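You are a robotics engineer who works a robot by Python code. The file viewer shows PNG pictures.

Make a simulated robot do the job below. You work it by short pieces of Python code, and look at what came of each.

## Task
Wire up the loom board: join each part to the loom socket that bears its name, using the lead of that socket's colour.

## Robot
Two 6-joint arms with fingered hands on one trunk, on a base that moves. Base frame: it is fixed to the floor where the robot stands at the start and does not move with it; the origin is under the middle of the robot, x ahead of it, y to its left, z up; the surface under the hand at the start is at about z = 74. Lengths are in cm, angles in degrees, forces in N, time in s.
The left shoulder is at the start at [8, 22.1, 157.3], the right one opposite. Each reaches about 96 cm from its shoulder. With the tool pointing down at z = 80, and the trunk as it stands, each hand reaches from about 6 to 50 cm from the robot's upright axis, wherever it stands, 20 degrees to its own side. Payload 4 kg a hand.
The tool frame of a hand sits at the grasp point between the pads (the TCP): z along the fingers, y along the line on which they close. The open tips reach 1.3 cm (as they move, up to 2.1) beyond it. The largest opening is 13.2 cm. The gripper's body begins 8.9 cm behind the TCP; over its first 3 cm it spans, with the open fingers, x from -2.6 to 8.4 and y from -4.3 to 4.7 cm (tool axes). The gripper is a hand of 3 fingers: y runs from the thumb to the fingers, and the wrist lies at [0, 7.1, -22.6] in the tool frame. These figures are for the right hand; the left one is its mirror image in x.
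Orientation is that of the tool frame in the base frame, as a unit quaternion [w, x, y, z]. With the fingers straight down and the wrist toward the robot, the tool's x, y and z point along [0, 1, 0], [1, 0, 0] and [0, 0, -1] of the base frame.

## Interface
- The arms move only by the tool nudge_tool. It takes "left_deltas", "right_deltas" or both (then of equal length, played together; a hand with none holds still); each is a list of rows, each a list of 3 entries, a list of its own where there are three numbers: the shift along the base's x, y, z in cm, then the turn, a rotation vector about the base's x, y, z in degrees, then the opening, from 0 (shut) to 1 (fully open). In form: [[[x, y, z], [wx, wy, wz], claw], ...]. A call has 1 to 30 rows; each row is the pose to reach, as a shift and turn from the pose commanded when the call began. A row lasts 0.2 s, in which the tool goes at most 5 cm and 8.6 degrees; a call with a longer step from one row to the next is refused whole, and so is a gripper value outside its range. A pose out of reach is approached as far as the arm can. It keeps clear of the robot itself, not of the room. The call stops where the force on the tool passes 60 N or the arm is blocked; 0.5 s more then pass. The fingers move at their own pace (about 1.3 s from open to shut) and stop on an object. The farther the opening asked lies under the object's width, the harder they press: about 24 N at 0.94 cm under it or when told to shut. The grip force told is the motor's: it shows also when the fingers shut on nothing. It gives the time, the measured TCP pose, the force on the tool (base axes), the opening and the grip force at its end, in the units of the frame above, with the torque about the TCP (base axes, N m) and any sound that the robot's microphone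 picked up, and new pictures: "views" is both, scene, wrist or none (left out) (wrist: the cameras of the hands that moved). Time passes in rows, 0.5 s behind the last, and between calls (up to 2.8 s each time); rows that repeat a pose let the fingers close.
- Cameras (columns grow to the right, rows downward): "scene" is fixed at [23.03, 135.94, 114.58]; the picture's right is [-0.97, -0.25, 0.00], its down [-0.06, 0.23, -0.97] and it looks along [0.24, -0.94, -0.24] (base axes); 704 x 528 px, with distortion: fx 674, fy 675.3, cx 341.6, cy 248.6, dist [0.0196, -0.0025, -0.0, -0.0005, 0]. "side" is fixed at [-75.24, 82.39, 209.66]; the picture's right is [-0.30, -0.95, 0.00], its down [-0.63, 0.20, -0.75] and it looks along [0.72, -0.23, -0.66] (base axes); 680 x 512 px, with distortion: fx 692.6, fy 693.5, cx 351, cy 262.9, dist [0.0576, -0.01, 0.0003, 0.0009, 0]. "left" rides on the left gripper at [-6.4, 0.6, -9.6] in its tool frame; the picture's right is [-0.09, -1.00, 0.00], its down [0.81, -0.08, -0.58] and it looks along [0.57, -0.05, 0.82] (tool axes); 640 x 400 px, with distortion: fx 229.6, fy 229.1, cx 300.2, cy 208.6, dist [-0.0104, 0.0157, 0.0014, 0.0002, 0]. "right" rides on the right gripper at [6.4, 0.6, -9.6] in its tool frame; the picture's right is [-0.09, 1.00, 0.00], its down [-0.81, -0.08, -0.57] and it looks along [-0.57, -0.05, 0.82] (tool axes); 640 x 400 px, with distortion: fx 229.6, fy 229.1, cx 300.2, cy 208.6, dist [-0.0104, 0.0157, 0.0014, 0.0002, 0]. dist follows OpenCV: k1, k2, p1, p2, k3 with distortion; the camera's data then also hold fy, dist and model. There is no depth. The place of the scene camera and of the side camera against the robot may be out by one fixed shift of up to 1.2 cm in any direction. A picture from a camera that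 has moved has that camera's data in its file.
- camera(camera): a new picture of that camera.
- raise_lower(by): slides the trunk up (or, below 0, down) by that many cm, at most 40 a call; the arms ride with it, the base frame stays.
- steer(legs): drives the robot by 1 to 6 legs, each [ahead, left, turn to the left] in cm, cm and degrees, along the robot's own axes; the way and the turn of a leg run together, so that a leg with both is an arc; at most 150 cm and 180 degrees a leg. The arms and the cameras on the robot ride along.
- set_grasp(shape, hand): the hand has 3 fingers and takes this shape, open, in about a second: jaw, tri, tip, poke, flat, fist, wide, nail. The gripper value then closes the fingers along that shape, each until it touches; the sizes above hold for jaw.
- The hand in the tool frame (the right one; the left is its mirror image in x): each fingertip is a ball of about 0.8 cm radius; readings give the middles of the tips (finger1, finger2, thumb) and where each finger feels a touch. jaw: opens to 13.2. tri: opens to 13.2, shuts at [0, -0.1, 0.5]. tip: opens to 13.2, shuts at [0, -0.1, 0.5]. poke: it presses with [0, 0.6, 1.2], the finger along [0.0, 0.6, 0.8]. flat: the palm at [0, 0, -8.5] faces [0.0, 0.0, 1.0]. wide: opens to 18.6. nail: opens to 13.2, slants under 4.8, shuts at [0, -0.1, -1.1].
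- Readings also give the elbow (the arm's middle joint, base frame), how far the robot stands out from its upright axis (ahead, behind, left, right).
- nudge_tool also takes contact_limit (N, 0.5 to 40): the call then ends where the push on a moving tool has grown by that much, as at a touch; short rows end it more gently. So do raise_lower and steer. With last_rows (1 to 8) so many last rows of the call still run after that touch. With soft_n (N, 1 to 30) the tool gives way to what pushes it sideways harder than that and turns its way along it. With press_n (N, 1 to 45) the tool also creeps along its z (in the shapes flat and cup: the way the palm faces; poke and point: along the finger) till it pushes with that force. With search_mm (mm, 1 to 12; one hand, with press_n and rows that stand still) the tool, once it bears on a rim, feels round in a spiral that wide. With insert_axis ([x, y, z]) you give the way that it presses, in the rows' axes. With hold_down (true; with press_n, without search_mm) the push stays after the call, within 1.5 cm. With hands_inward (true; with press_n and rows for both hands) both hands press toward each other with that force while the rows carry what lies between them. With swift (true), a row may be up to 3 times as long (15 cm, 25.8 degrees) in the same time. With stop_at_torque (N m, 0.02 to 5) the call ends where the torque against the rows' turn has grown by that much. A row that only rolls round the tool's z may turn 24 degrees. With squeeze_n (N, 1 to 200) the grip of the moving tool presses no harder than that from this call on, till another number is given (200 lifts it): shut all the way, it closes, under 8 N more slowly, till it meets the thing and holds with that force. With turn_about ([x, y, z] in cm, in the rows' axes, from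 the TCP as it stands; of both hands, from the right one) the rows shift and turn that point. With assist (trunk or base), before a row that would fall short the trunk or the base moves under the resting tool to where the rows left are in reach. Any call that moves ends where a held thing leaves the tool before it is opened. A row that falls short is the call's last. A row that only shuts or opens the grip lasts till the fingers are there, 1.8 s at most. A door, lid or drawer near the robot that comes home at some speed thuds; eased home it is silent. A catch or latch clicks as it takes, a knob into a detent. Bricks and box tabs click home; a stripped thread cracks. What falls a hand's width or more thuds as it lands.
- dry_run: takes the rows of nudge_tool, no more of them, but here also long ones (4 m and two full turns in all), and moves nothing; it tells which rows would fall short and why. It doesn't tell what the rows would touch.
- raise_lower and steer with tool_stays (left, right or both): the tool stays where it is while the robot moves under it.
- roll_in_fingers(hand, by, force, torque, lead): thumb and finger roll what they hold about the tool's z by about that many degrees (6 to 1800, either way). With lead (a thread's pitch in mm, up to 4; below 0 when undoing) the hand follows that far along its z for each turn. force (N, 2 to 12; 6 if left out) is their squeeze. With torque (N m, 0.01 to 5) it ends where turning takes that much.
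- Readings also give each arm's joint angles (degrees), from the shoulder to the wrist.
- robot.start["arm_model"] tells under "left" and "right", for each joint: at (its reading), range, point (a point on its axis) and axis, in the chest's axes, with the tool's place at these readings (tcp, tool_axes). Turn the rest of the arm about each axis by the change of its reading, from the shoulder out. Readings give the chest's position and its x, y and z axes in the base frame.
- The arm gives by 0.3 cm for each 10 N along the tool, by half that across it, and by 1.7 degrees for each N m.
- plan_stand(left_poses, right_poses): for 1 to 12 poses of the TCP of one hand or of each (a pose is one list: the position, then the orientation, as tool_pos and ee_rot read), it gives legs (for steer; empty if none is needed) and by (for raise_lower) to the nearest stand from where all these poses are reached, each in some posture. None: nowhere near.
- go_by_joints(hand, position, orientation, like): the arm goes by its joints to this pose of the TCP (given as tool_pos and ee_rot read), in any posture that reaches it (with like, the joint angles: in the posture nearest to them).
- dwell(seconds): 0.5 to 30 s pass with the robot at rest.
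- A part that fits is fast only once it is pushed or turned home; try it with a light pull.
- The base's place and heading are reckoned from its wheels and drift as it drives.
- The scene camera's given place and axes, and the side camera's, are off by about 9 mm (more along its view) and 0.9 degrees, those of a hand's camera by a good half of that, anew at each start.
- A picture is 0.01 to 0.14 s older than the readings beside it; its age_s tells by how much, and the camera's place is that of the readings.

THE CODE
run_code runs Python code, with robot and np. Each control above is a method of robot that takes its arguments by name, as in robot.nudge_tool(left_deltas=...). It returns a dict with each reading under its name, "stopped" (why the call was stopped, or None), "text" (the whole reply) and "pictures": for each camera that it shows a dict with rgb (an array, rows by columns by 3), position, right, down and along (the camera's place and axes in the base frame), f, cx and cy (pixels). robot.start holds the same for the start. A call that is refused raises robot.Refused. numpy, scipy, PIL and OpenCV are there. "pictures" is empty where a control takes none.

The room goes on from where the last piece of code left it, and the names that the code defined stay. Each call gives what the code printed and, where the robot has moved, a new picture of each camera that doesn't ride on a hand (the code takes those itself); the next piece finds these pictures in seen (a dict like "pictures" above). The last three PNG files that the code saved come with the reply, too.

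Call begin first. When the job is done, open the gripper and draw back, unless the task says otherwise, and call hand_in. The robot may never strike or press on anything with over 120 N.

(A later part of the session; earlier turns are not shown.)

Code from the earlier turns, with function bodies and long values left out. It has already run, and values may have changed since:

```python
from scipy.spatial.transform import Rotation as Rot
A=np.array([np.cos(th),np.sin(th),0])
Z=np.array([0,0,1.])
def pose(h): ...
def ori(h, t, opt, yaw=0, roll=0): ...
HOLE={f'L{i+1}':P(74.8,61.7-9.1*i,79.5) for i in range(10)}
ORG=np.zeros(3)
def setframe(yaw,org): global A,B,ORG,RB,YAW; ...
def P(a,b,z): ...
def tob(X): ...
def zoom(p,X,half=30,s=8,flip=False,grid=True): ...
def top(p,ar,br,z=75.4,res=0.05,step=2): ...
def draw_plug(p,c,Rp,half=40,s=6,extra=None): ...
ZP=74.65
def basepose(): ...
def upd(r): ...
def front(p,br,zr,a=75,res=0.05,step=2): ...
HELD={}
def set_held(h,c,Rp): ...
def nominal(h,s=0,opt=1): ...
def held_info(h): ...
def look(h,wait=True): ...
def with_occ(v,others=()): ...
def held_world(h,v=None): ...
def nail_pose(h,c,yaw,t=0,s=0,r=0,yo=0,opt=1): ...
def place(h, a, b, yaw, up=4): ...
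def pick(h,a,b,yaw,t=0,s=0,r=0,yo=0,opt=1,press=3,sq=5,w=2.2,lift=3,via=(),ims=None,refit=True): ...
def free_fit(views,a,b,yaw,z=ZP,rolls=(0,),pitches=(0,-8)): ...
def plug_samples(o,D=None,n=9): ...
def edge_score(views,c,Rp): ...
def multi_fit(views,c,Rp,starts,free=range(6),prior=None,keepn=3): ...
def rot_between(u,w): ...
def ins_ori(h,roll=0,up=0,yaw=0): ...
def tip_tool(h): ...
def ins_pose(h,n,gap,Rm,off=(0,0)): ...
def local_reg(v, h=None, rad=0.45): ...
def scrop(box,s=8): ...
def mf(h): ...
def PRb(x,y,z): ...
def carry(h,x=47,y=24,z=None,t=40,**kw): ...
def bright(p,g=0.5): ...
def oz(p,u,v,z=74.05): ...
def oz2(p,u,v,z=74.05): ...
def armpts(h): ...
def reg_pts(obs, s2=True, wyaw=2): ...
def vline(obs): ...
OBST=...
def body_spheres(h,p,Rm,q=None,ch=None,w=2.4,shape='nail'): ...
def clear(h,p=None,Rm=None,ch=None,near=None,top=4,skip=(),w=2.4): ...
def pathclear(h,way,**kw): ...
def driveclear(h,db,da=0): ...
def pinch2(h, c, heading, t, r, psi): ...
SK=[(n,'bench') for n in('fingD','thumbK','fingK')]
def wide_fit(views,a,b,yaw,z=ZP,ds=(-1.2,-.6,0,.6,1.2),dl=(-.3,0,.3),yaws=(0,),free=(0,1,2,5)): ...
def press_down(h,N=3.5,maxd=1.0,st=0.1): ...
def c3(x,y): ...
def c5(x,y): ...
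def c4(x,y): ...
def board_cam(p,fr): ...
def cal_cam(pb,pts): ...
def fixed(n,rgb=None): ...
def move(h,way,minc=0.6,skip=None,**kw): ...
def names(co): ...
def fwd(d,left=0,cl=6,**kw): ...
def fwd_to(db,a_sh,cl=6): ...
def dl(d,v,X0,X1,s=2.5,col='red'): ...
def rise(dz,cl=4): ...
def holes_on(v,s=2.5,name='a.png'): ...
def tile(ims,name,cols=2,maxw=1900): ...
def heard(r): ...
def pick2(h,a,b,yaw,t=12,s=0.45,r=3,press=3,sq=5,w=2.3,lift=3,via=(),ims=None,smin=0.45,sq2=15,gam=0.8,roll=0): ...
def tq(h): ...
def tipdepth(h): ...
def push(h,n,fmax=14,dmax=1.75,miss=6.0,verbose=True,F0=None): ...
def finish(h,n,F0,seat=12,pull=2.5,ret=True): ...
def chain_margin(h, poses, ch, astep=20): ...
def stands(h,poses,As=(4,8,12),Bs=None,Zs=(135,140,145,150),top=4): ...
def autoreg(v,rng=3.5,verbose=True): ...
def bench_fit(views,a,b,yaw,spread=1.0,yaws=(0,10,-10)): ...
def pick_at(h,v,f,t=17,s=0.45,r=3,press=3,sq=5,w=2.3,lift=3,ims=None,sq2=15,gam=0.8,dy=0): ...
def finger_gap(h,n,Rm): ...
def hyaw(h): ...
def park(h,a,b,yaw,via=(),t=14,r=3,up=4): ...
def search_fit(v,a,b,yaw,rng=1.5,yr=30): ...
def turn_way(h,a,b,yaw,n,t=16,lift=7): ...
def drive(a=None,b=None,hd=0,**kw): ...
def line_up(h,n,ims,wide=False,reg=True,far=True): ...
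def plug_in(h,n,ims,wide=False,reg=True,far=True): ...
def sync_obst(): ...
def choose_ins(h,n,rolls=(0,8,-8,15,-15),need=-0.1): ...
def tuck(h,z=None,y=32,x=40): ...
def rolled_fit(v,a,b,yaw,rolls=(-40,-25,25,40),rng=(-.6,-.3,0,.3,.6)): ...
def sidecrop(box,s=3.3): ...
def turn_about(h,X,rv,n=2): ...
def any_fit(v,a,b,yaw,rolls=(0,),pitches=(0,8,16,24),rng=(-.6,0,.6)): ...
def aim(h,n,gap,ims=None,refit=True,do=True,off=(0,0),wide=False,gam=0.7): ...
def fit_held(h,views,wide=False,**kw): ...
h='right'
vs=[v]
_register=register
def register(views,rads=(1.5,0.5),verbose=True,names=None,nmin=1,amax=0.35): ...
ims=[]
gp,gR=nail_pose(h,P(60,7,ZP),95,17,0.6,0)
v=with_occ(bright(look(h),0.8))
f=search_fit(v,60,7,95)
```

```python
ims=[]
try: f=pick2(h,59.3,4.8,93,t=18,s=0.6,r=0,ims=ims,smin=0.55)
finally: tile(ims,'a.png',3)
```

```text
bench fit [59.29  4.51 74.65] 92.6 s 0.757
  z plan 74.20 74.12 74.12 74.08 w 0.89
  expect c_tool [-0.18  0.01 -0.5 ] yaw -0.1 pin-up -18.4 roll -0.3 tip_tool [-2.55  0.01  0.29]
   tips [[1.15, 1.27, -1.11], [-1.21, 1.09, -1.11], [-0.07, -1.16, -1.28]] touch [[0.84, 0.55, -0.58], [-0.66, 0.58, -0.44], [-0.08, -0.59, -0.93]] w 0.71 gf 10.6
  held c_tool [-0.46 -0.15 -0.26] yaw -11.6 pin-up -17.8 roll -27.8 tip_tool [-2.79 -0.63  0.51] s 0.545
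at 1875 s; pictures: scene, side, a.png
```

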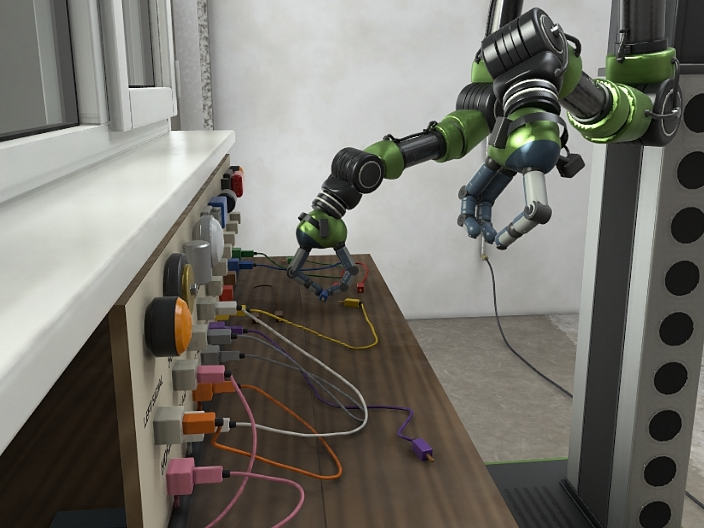

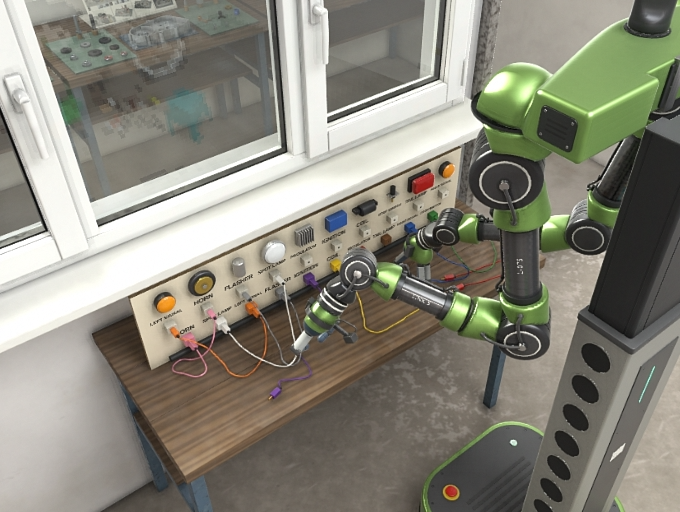

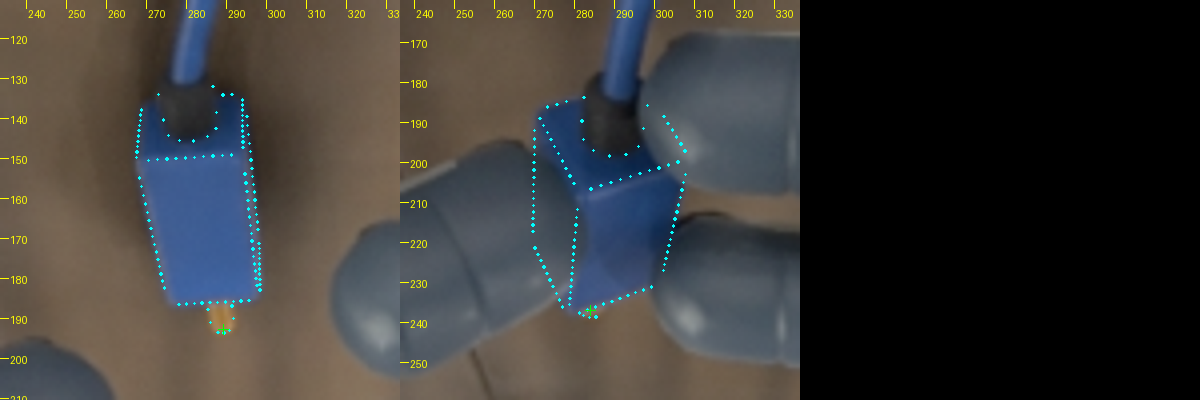

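```python
move(h,[(P(59,2,84),ori(h,20,1,85)),(P(58,-4,93),ori(h,26,1,55)),(P(58,-14,95),ori(h,28,1,20)),(P(61,-24,92),ori(h,24,1,5)),(P(65,-24,88.5),ins_ori(h,0,0))],step=2,astep=6,quiet=True)
v=with_occ(bright(look(h),0.7))
f=fit_held(h,[v]);ims=[draw_plug(v,f['c'],f['R'],45,6)]
Rm=choose_ins(h,'U10')
tile(ims+[scrop((230,180,400,350),5)],'a.png',2)
```

```text
held c_tool [-0.53 -0.17 -0.11] yaw -8.7 pin-up -19.3 roll -21.5 tip_tool [-2.87 -0.52  0.72] s 0.553
  ins: clear 0.2 up 0.0 roll 0 margin 41 finger 0.32
at 1881 s; pictures: scene, side, a.png
```

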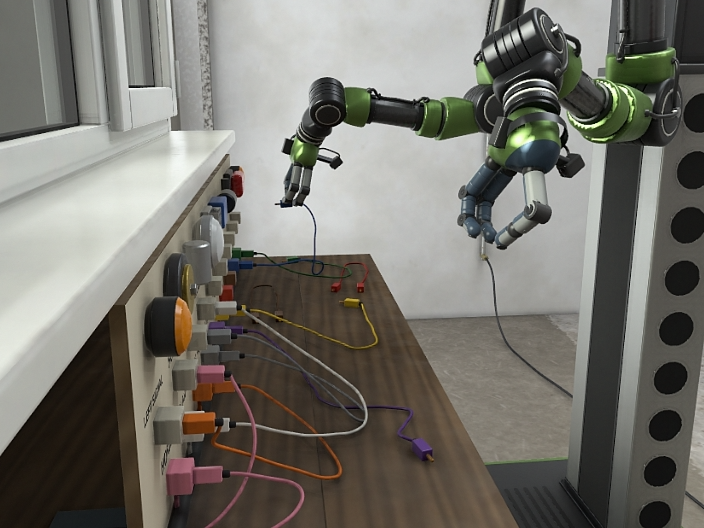

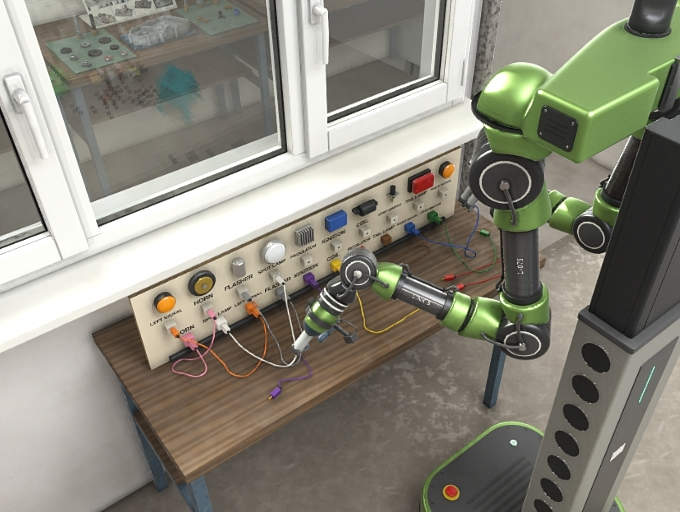

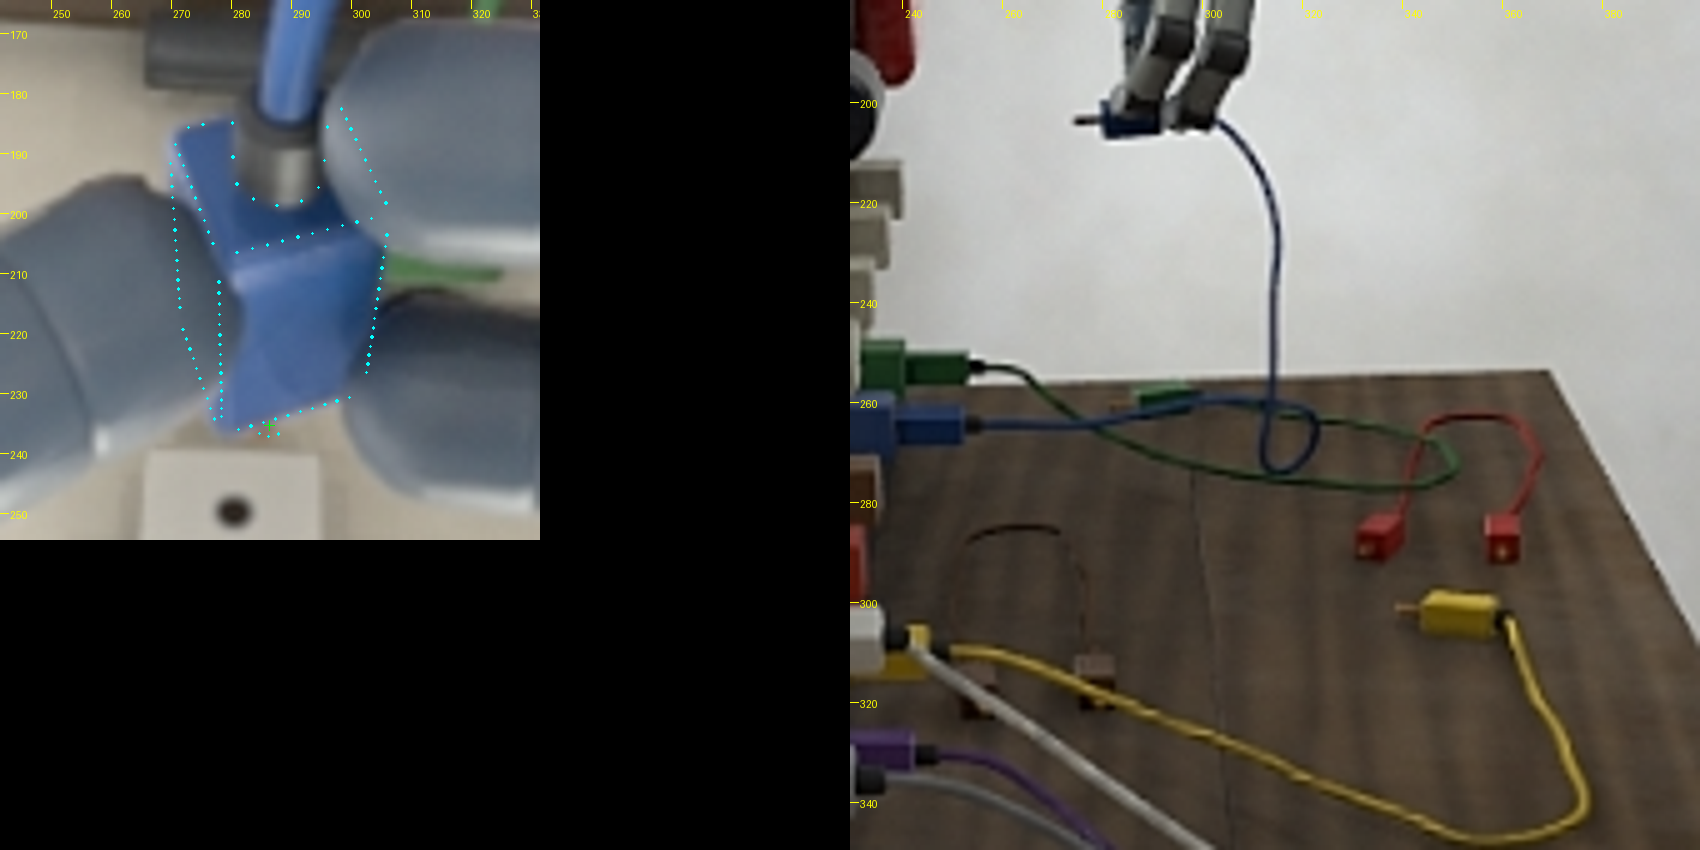

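```python
def refit(h,v,xs=(-0.5,-0.25,0.0),pits=(-26,-19,-12),ros=(-28,-15),yws=(-11,-4),n=3):
    old=HELD[h];out=[];sg=1 if h=='right' else -1;_,R00=nominal(h)
    for x in xs:
      for pit in pits:
        for ro in ros:
          for yw in yws:
            HELD[h]=(np.array([sg*x,0.0,-0.5]),R00@Rot.from_euler('ZYX',[sg*yw,-pit,sg*ro],degrees=True).as_matrix())
            c,Rp=held_world(h,v);r_=multi_fit([v],c,Rp,[(0,0,0,0,0,0)],prior=(0.4,0.2,0.2,15,8,6),keepn=1)
            if not r_: continue
            f=r_[0];HELD[h]=(v['tR'].T@(f['c']-v['tp']),v['tR'].T@f['R']);out.append((f['s'],held_info(h),HELD[h],f))
    out.sort(key=lambda o:-o[0]);res=[]
    for o in out:
        if all(np.linalg.norm(o[2][0]-q[2][0])>0.12 or np.degrees(Rot.from_matrix(o[2][1].T@q[2][1]).magnitude())>3 for q in res): res.append(o)
    HELD[h]=old
    for o in res[:n]: print(o[0],o[1])
    return res[:n]
out=refit(h,v,n=6)
tile([draw_plug(v,o[3]['c'],o[3]['R'],40,6) for o in out],'a.png',3)
```

```text
0.536 c_tool [-0.16 -0.09 -0.39] yaw -14.4 pin-up -12.2 roll -32.5 tip_tool [-2.53 -0.69  0.14]
0.524 c_tool [-0.27 -0.09 -0.44] yaw -10.1 pin-up -22.5 roll -27.0 tip_tool [-2.54 -0.5   0.52]
0.517 c_tool [-0.7  -0.13  0.1 ] yaw -5.6 pin-up -18.7 roll -16.1 tip_tool [-3.05 -0.36  0.91]
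0.512 c_tool [-0.61 -0.12 -0.12] yaw -6.5 pin-up -16.4 roll -13.2 tip_tool [-2.99 -0.4   0.59]
0.509 c_tool [-0.14  0.01 -0.55] yaw -5.7 pin-up -24.8 roll -25.3 tip_tool [-2.4  -0.22  0.5 ]
0.509 c_tool [-0.67 -0.16 -0.  ] yaw -7.2 pin-up -17.0 roll -12.9 tip_tool [-3.04 -0.46  0.73]
at 1881 s; pictures: a.png
```

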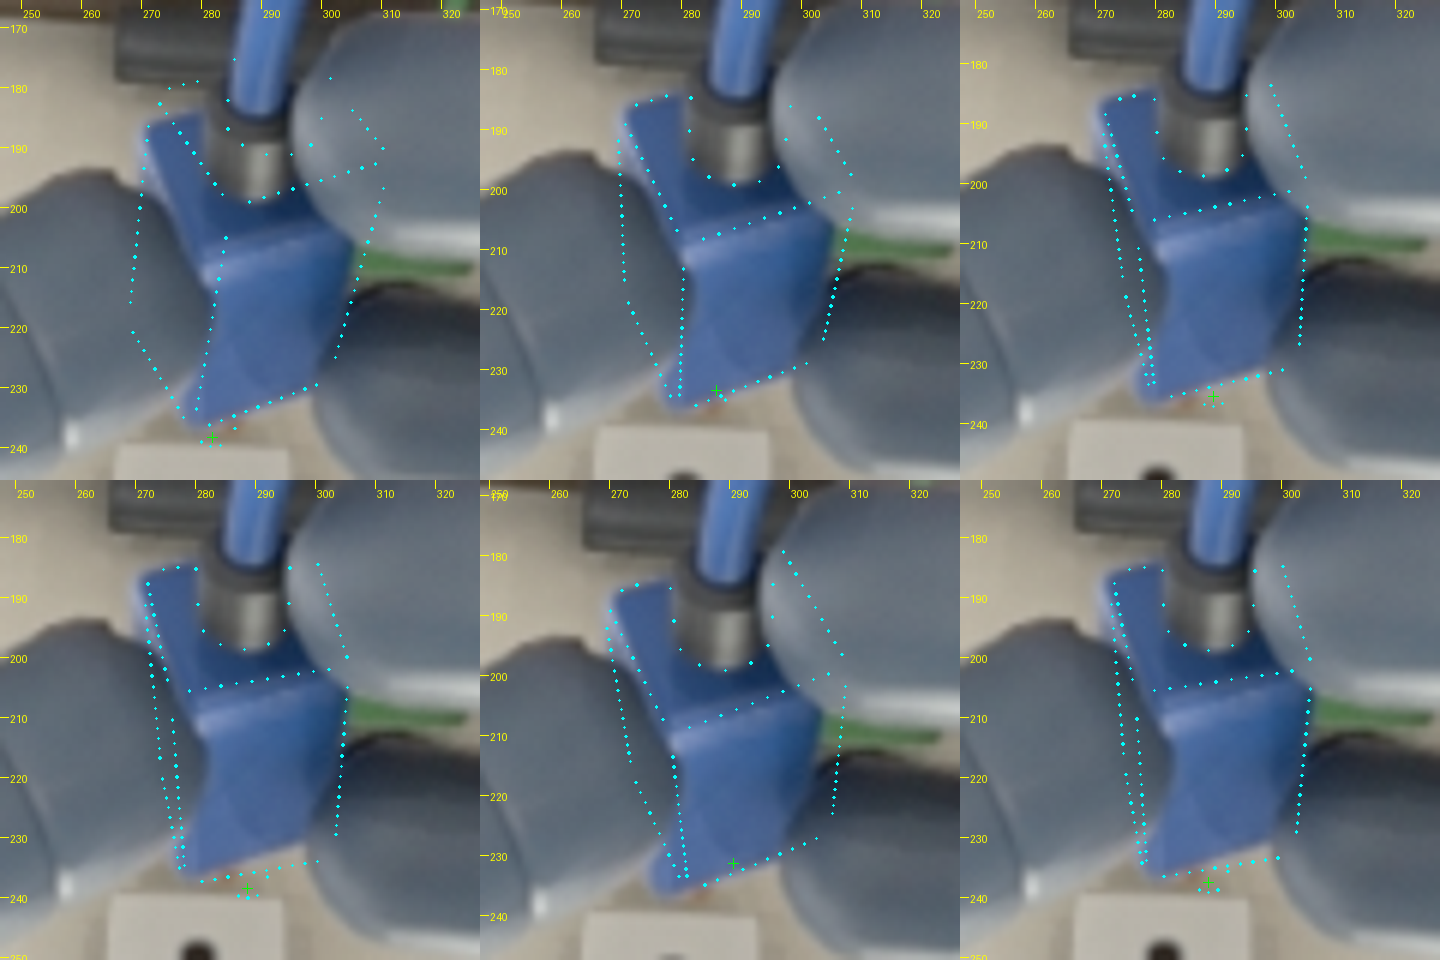

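```python
HELD[h]=out[1][2]
def line_up2(h,n,ims,far=True):
    Rm=choose_ins(h,n);p3,_=ins_pose(h,n,3.0,Rm)
    move(h,([(p3-2.5*A+0.7*Z,Rm)] if far else [])+[(p3,Rm)],step=2,astep=6,quiet=True)
    e,v=aim(h,n,1.8,ims,refit=False)
    e,v=aim(h,n,0.6,ims,refit=False)
    return e
ims=[]
try: e=line_up2(h,'U10',ims);v=with_occ(bright(look(h),0.7));fit_held(h,[v],keep=False);c,Rp=held_world(h,v);ims.append(draw_plug(v,c,Rp,55,5,[HOLE['U10']]))
finally: tile(ims+[scrop((220,195,270,235),13)],'a.png',2)
```

```text
ins: clear 0.3 up 0.0 roll 0 margin 45 finger 0.03
  holes ['U8', 'U10'] shift [ 0.09  0.03 -0.02] res 1.4
  hole-tip [ 3.13 -0.03  0.01] plug ypr [  0.25   0.04 -22.96]
  holes ['U10'] shift [-0.04  0.09 -0.1 ] res 0.1
  hole-tip [1.71 0.   0.08] plug ypr [  0.15   0.07 -22.92]
  held c_tool [-0.55 -0.2  -0.1 ] yaw -10.1 pin-up -18.5 roll -22.3 tip_tool [-2.88 -0.62  0.7 ] s 0.598
at 1886 s; pictures: scene, side, a.png
```

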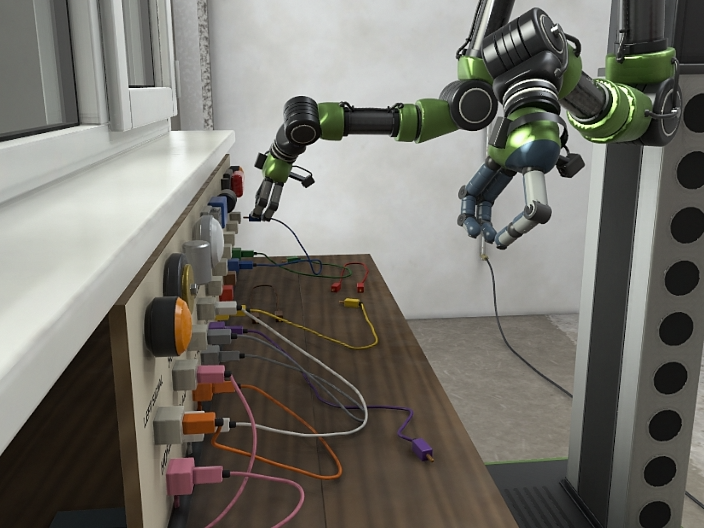

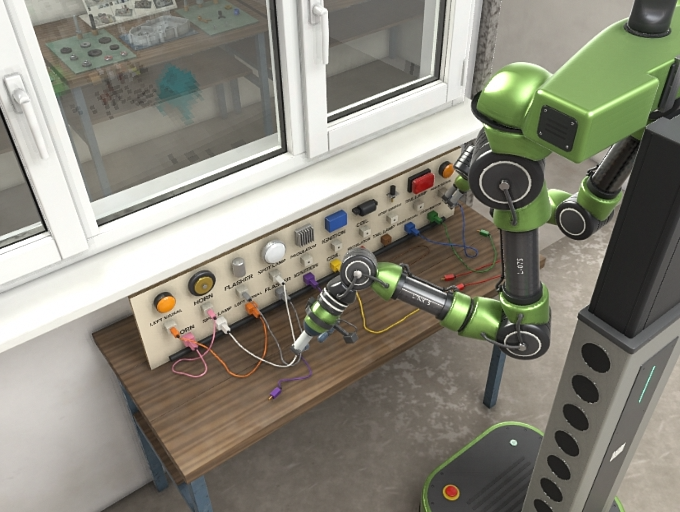

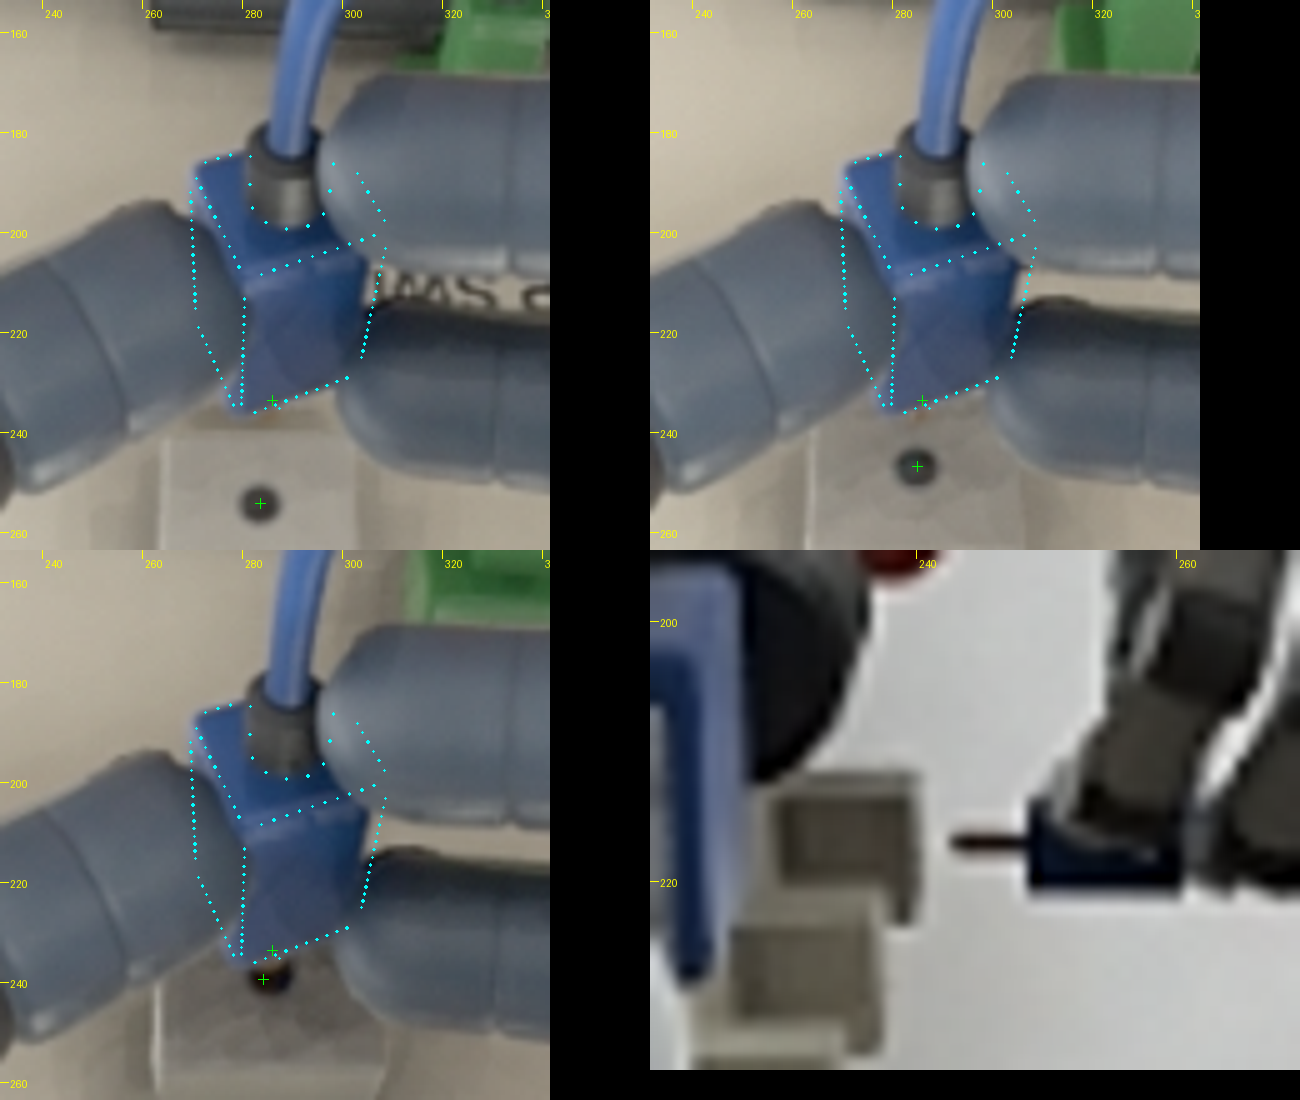

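```python
res,F0=push(h,'U10',fmax=16);print(res)
if res=='home': finish(h,'U10',F0)
v=look(h);tile([zoom(v,HOLE['U10'],55,6),scrop((220,190,400,350),5)],'a.png',2)
```

```text
d -0.32 F [-0.3  0.2  0.1] T [ 0.02  0.04 -0.02] 
d -0.06 F [-0.8  0.4  0.1] T [ 0.02  0.07 -0.03] 
d 0.03 F [-1.4  0.6 -0.9] T [0.06 0.09 0.  ] 
d 0.15 F [-1.7  1.  -0.5] T [0.02 0.04 0.01] 
d 0.31 F [-3.   1.  -0.6] T [0.03 0.07 0.02] 
d 0.29 F [-4.1  2.2 -0.4] T [0.   0.04 0.02] 
d 0.59 F [-3.9  1.4 -0. ] T [0.02 0.04 0.01] 
d 0.42 F [-5.1  2.7 -0.3] T [0.04 0.04 0.03] 
d 0.64 F [-6.9  1.2  0.3] T [ 0.03 -0.01 -0.03] 
d 0.77 F [-8.7  2.   0.8] T [-0.   -0.01  0.  ] 
d 0.81 F [-10.7   2.1   1. ] T [ 0.04  0.02 -0.03] 
d 0.88 F [-11.7   2.3   1. ] T [0.03 0.   0.  ] 
d 1.27 F [-8.4  2.   0.6] T [0.02 0.01 0.  ] heard: snap
home
  seat d 1.31 F [-13.6   2.2   1.8]; pull d 1.14 F [ 3.1  2.  -0.2]
at 1914 s; pictures: scene, side, a.png
```

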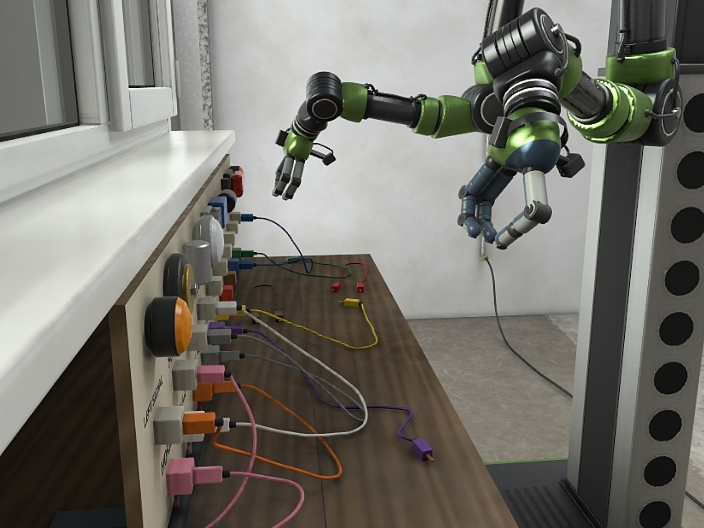

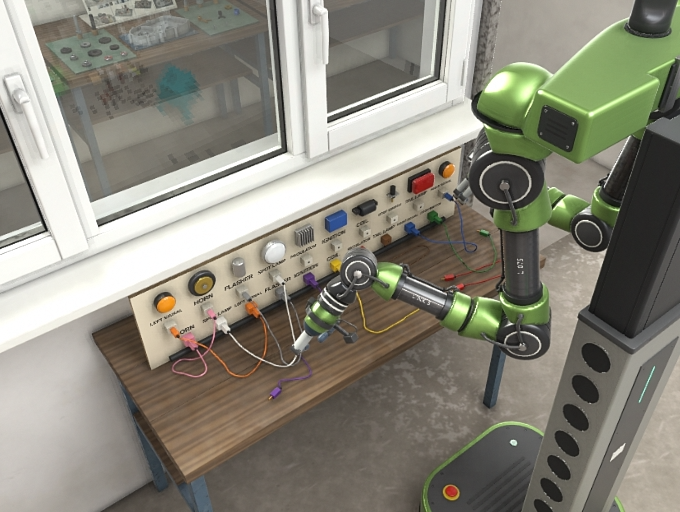

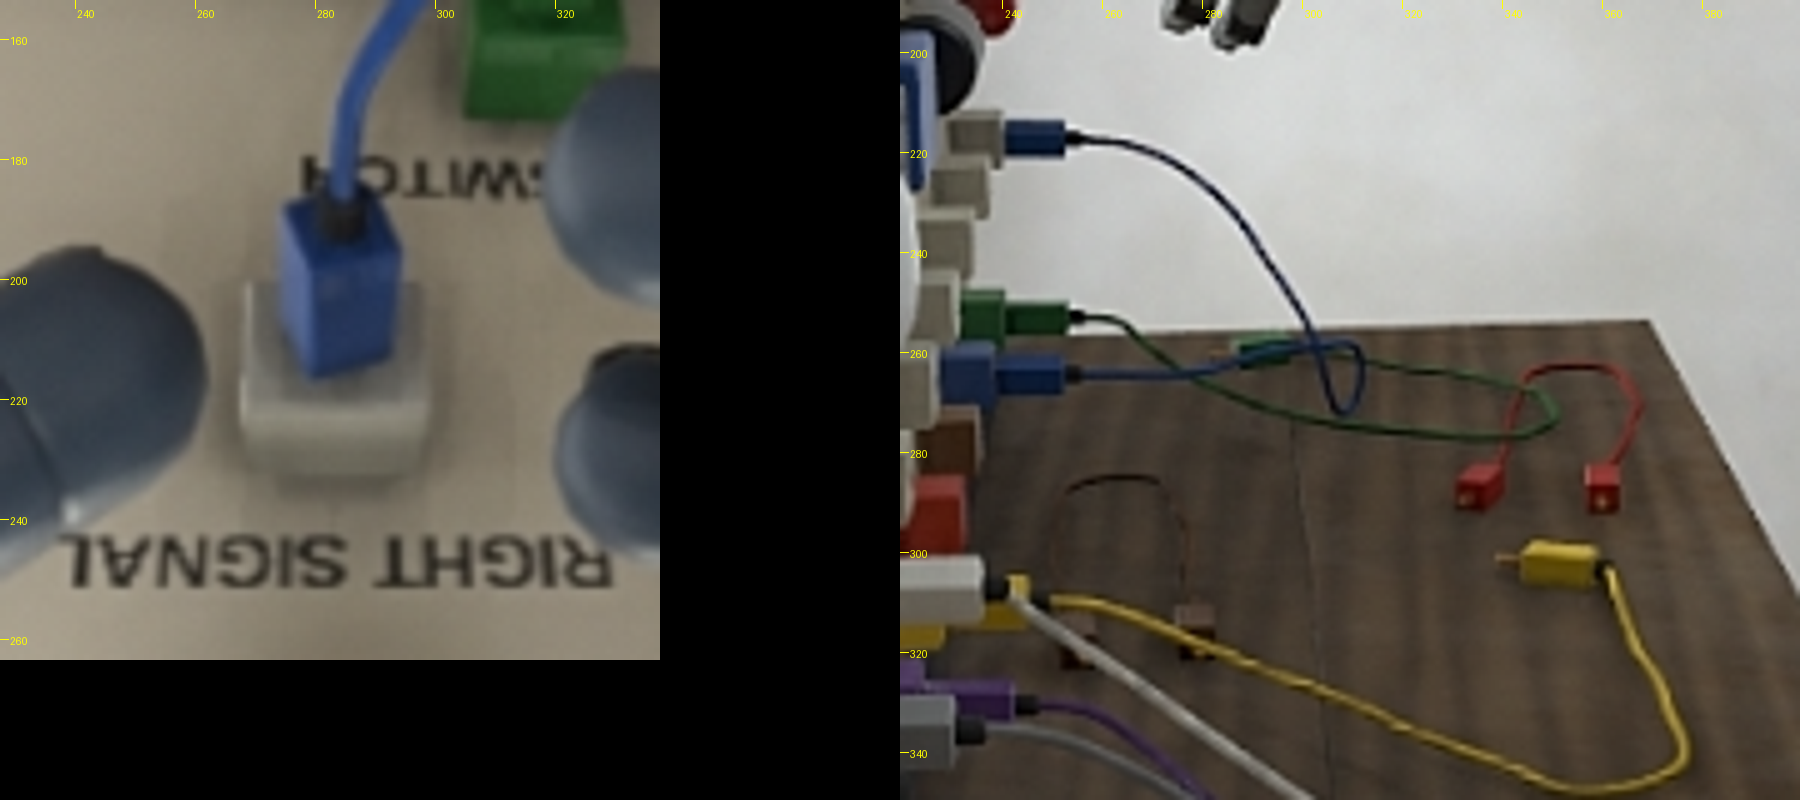

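```python
sync_obst()
print(stands(h,turn_way(h,67.3,6.8,92,'L8'),As=(10,),Bs=(-10,-5,0,5,10,15),Zs=(146,),top=7))
for r in (0,5,10):
    gp,gR=nail_pose(h,P(67.3,6.8,ZP),92,18,0.6,r);print(r,clear(h,gp,gR,skip=SK,top=4),clear(h,gp+3*Z,gR,skip=SK,top=3))
```

```text
[(19.6, 10, 5.0, 146), (8.0, 10, 10.0, 146)]
0 [(('thumbK', 'socks'), 0.7), (('thumbK', 'board'), 2.7), (('palm', 'socks'), 3.1), (('palm', 'parts'), 4.7)] [(('thumbK', 'socks'), 0.7), (('palm', 'parts'), 2.6), (('thumbK', 'board'), 2.7)]
5 [(('thumbK', 'socks'), 0.5), (('palm', 'socks'), 2.3), (('thumbK', 'board'), 2.4), (('neck', 'parts'), 3.8)] [(('thumbK', 'socks'), 0.4), (('palm', 'parts'), 2.1), (('palm', 'socks'), 2.3)]
10 [(('thumbK', 'socks'), 0.4), (('palm', 'socks'), 1.5), (('thumbK', 'board'), 2.2), (('neck', 'parts'), 2.4)] [(('thumbK', 'socks'), 0.2), (('palm', 'socks'), 1.5), (('palm', 'parts'), 1.6)]
at 1914 s; pictures: none, as the robot has not moved
```

```python
move(h,[(P(62,-20,91),ori(h,22,1,0)),(P(63,-6,88),ori(h,22,1,0))],step=3,quiet=True)
drive(10,4.5,0,tool_stays='right');print(basepose(),tob(pose(h)[0]))
move(h,[(P(65,-7,84.5),ori(h,20,1,0))],step=2,quiet=True)
v=with_occ(look(h));register([v],(1.2,0.4))
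gp,gR=nail_pose(h,P(67.3,6.8,ZP),92,18,0.6,-3)
print(clear(h,gp,gR,skip=SK,top=4))
move(h,[(P(62,0,86),ori(h,18,1,45)),(gp+7*Z-3*A,gR),(gp+3*Z,gR)],step=2.5,quiet=True)
v=with_occ(bright(look(h),0.7));f=search_fit(v,67.3,6.8,92,rng=0.9,yr=10)
tile([draw_plug(v,f['c'],f['R'],60,5),top(v,(60,76),(0,16),74.6,0.03,2)],'a.png',2)
```

```text
base [10.2  4.4  1. ] None
(np.float64(10.157089693502327), np.float64(4.488774358873094), np.float64(0.9944342679019265)) [63.08 -6.08 88.02]
register: ['U8', 'U9'] med px 0.08 inl 2 dyaw 0.05 shift [-0.03  0.03  0.03] ORGz 0.06
[(('thumbK', 'socks'), 0.8), (('thumbK', 'board'), 2.8), (('palm', 'socks'), 3.6), (('palm', 'parts'), 4.9)]
  found [67.2   6.71 74.65] 92.3 s 0.568
at 1924 s; pictures: scene, side, a.png
```

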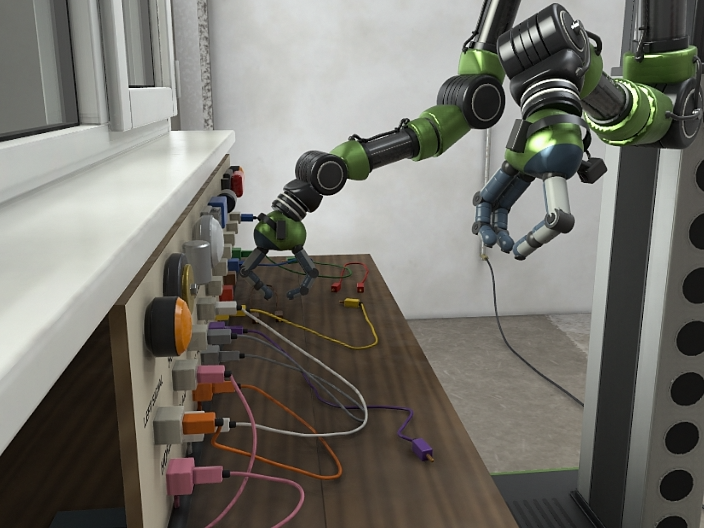

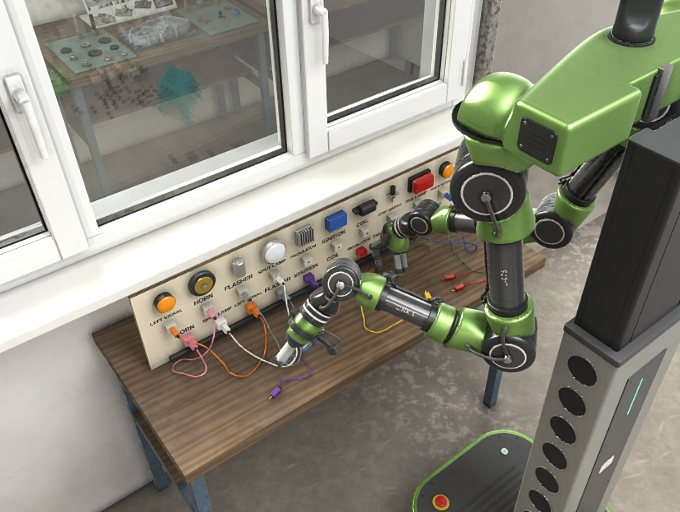

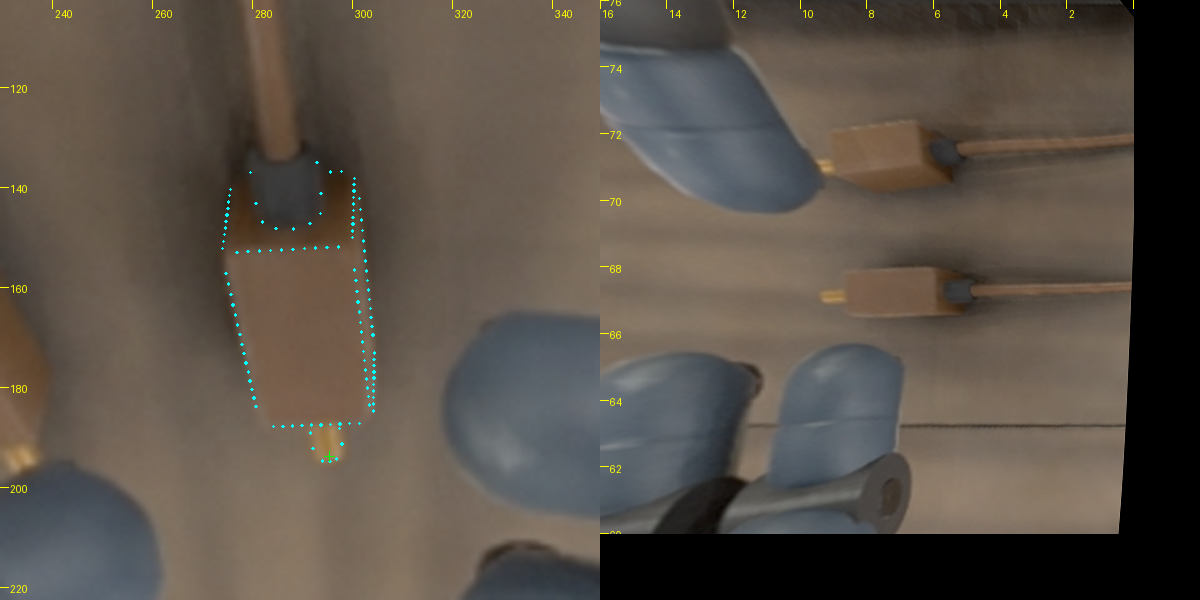

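```python
ims=[]
try: f=pick_at(h,v,f,t=18,s=0.6,r=-2,ims=ims,gam=0.7)
finally: tile(ims,'a.png',3)
```

```text
z plan 74.26 74.22 74.17 74.16 w 0.87
  expect c_tool [-0.12  0.09 -0.45] yaw -0.0 pin-up -18.1 roll 2.0 tip_tool [-2.5   0.09  0.33]
   tips [[1.27, 1.2, -1.13], [-1.12, 1.15, -1.1], [0.02, -1.08, -1.26]] touch [[0.85, 0.72, -0.73], [-0.85, 0.57, -0.41], [0.07, -0.56, -0.98]] w 0.73 gf 10.3
  held c_tool [-0.41 -0.02 -0.16] yaw -8.9 pin-up -24.3 roll -21.3 tip_tool [-2.66 -0.37  0.86] s 0.495
at 1932 s; pictures: scene, side, a.png
```

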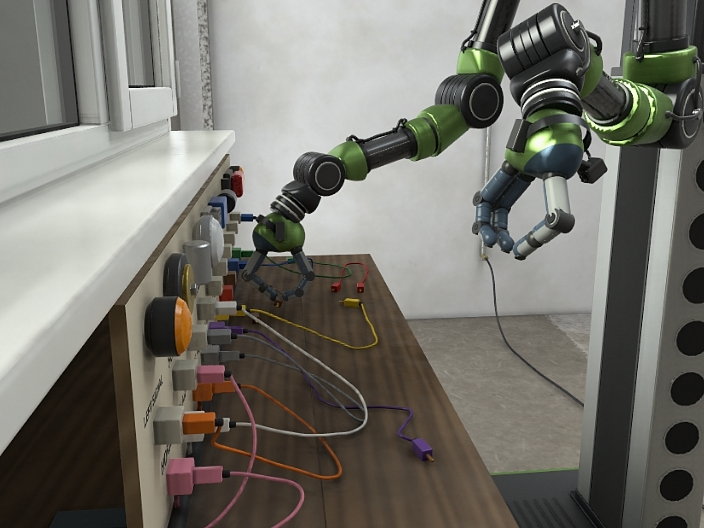

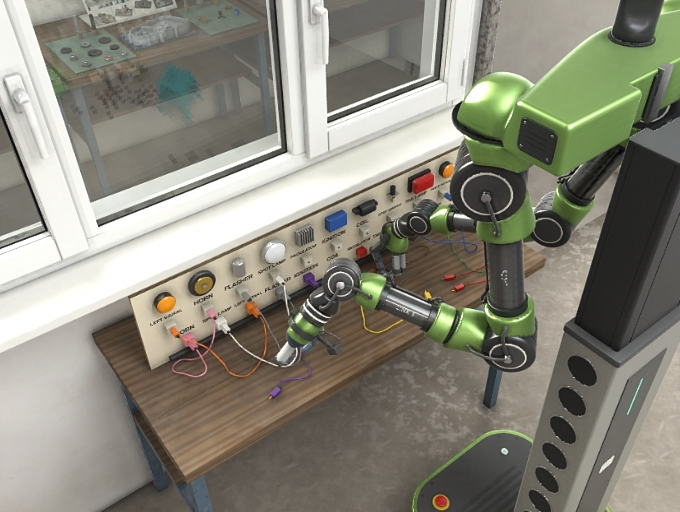

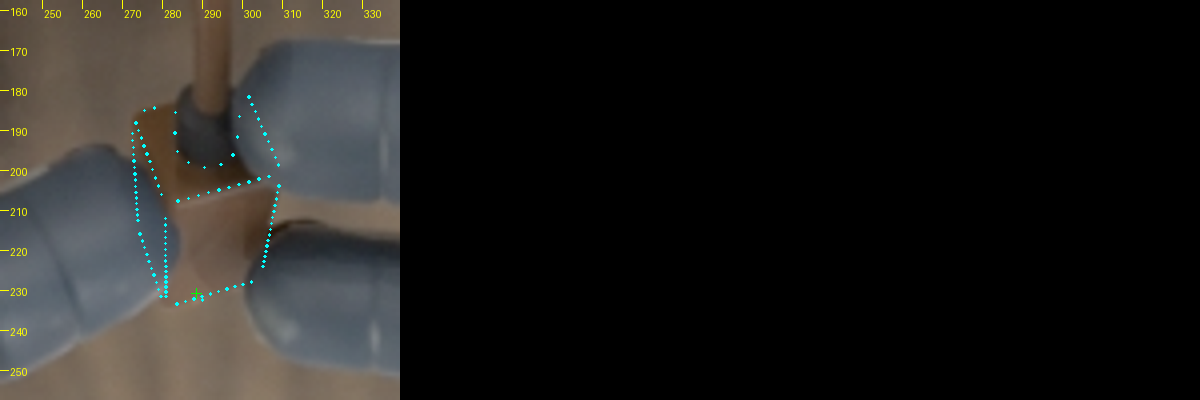

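```python
move(h,[(P(64,7.5,80),ori(h,19,1,85)),(P(60,8,88),ori(h,24,1,60)),(P(60,6,96),ori(h,30,1,40)),(P(61,4,102),ori(h,36,1,30))],step=1.6,astep=5,quiet=True)
im1=scrop((220,150,420,360),4)
upd(robot.raise_lower(by=6));upd(robot.raise_lower(by=6))
im2=scrop((220,150,420,360),4)
move(h,[(P(63,5,118),ori(h,44,1,25)),(P(64.5,6,122),ori(h,48,1,22))],step=1.0,astep=4,quiet=True)
upd(robot.dwell(seconds=2));print(mf(h),tob(pose(h)[0]))
tile([im1,im2,scrop((220,150,420,360),4)],'a.png',3)
```

```text
[ 0.14 -0.04 -0.19] [ 64.53   5.93 122.16]
at 1945 s; pictures: scene, side, a.png
```

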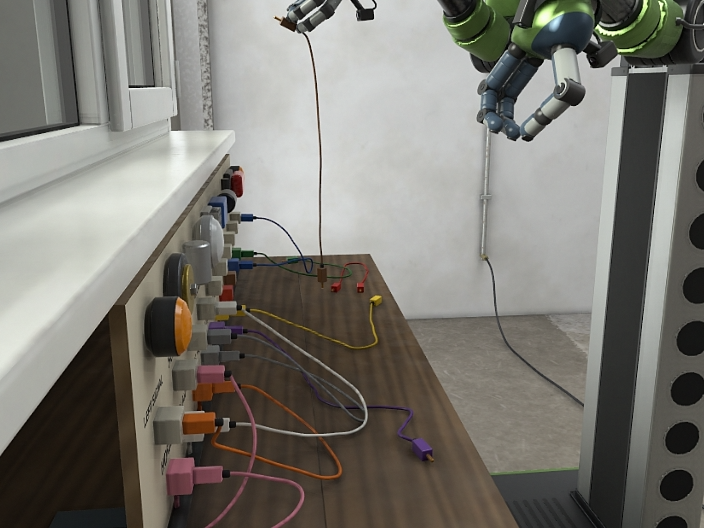

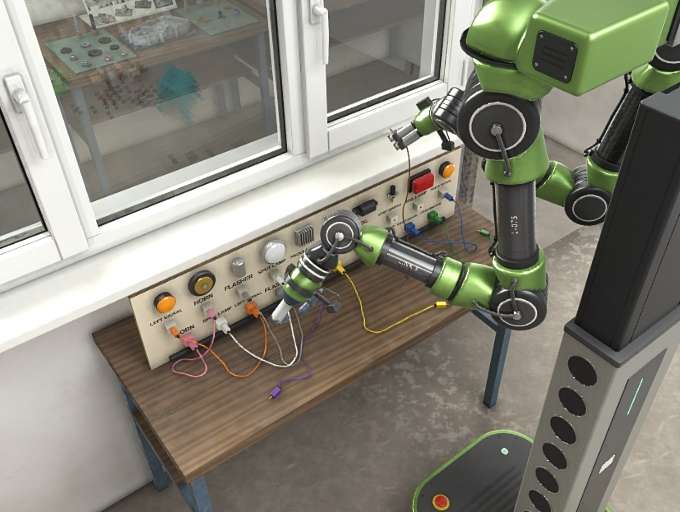

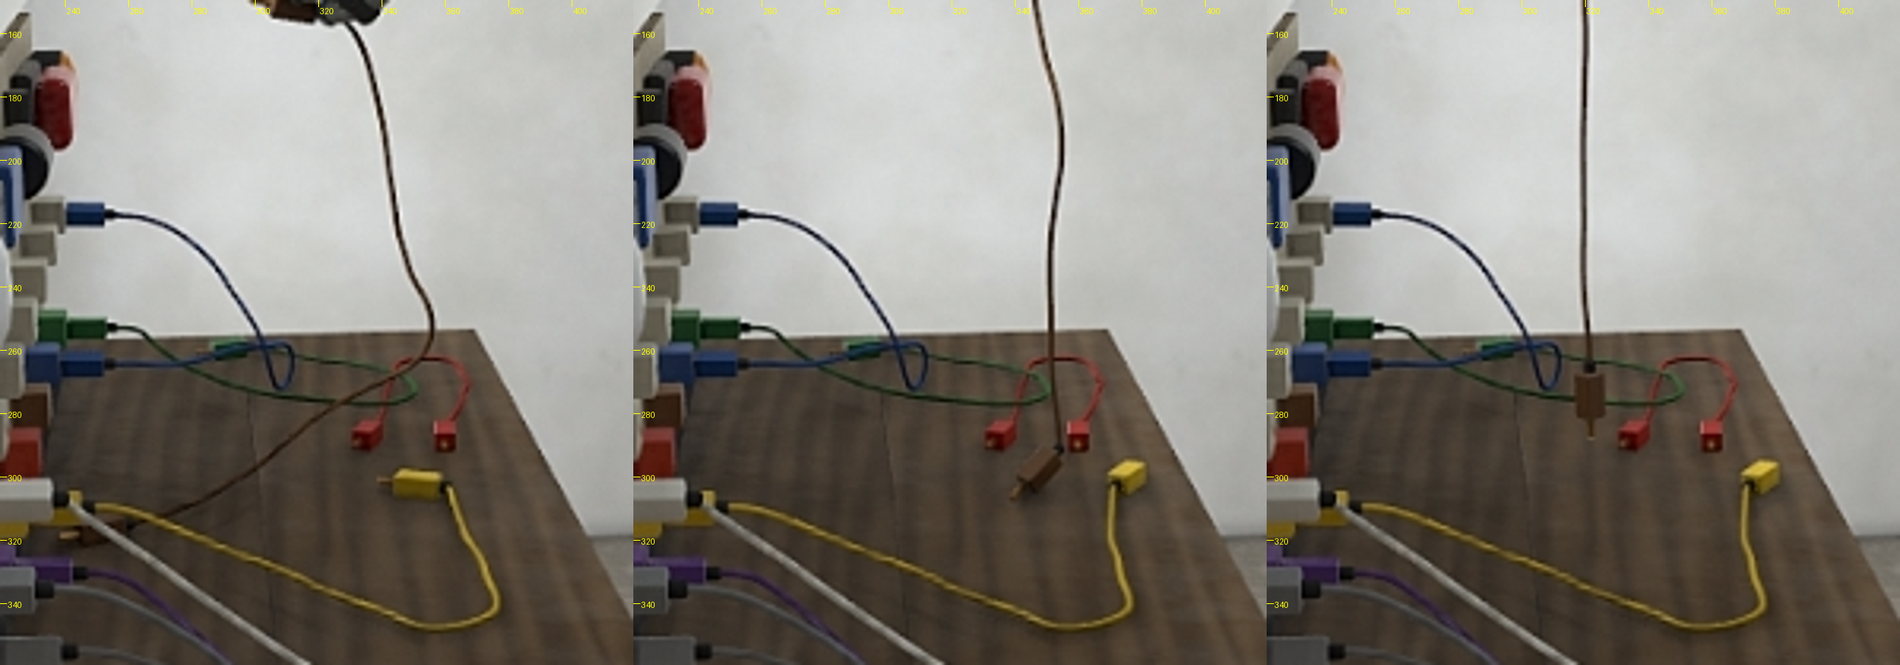

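```python
move(h,[(P(65.3,11,122),ori(h,48,1,25))],step=0.7,quiet=True);upd(robot.dwell(seconds=3))
move(h,[(P(65.3,11,118.4),None),(P(65.1,9.5,117.6),None),(P(64.8,7,115.6),None),(P(64.3,4,113),ori(h,45,1,22))],step=0.7,quiet=True)
upd(robot.dwell(seconds=1))
im1=scrop((230,220,420,380),5)
move(h,[(P(64,-1,108),ori(h,40,1,15))],step=1,quiet=True)
upd(robot.raise_lower(by=-6));upd(robot.raise_lower(by=-6))
move(h,[(P(65,-5,92),ori(h,32,1,10)),(P(66,-2,82),ins_ori(h,0,0))],step=1.6,astep=5,quiet=True)
v=with_occ(bright(look(h),0.7));out=refit(h,v,n=3)
tile([draw_plug(v,o[3]['c'],o[3]['R'],40,6) for o in out],'b.png',3)
tile([im1,scrop((230,220,420,380),5)],'a.png',2)
```

```text
0.484 c_tool [-0.42 -0.1  -0.19] yaw -8.2 pin-up -22.5 roll -21.1 tip_tool [-2.7  -0.43  0.77]
0.467 c_tool [ 0.1   0.08 -0.92] yaw -6.8 pin-up -26.2 roll -20.9 tip_tool [-2.13 -0.19  0.18]
0.463 c_tool [-0.56 -0.15 -0.12] yaw -10.5 pin-up -18.5 roll -25.3 tip_tool [-2.89 -0.58  0.67]
at 1965 s; pictures: scene, side, b.png, a.png
```

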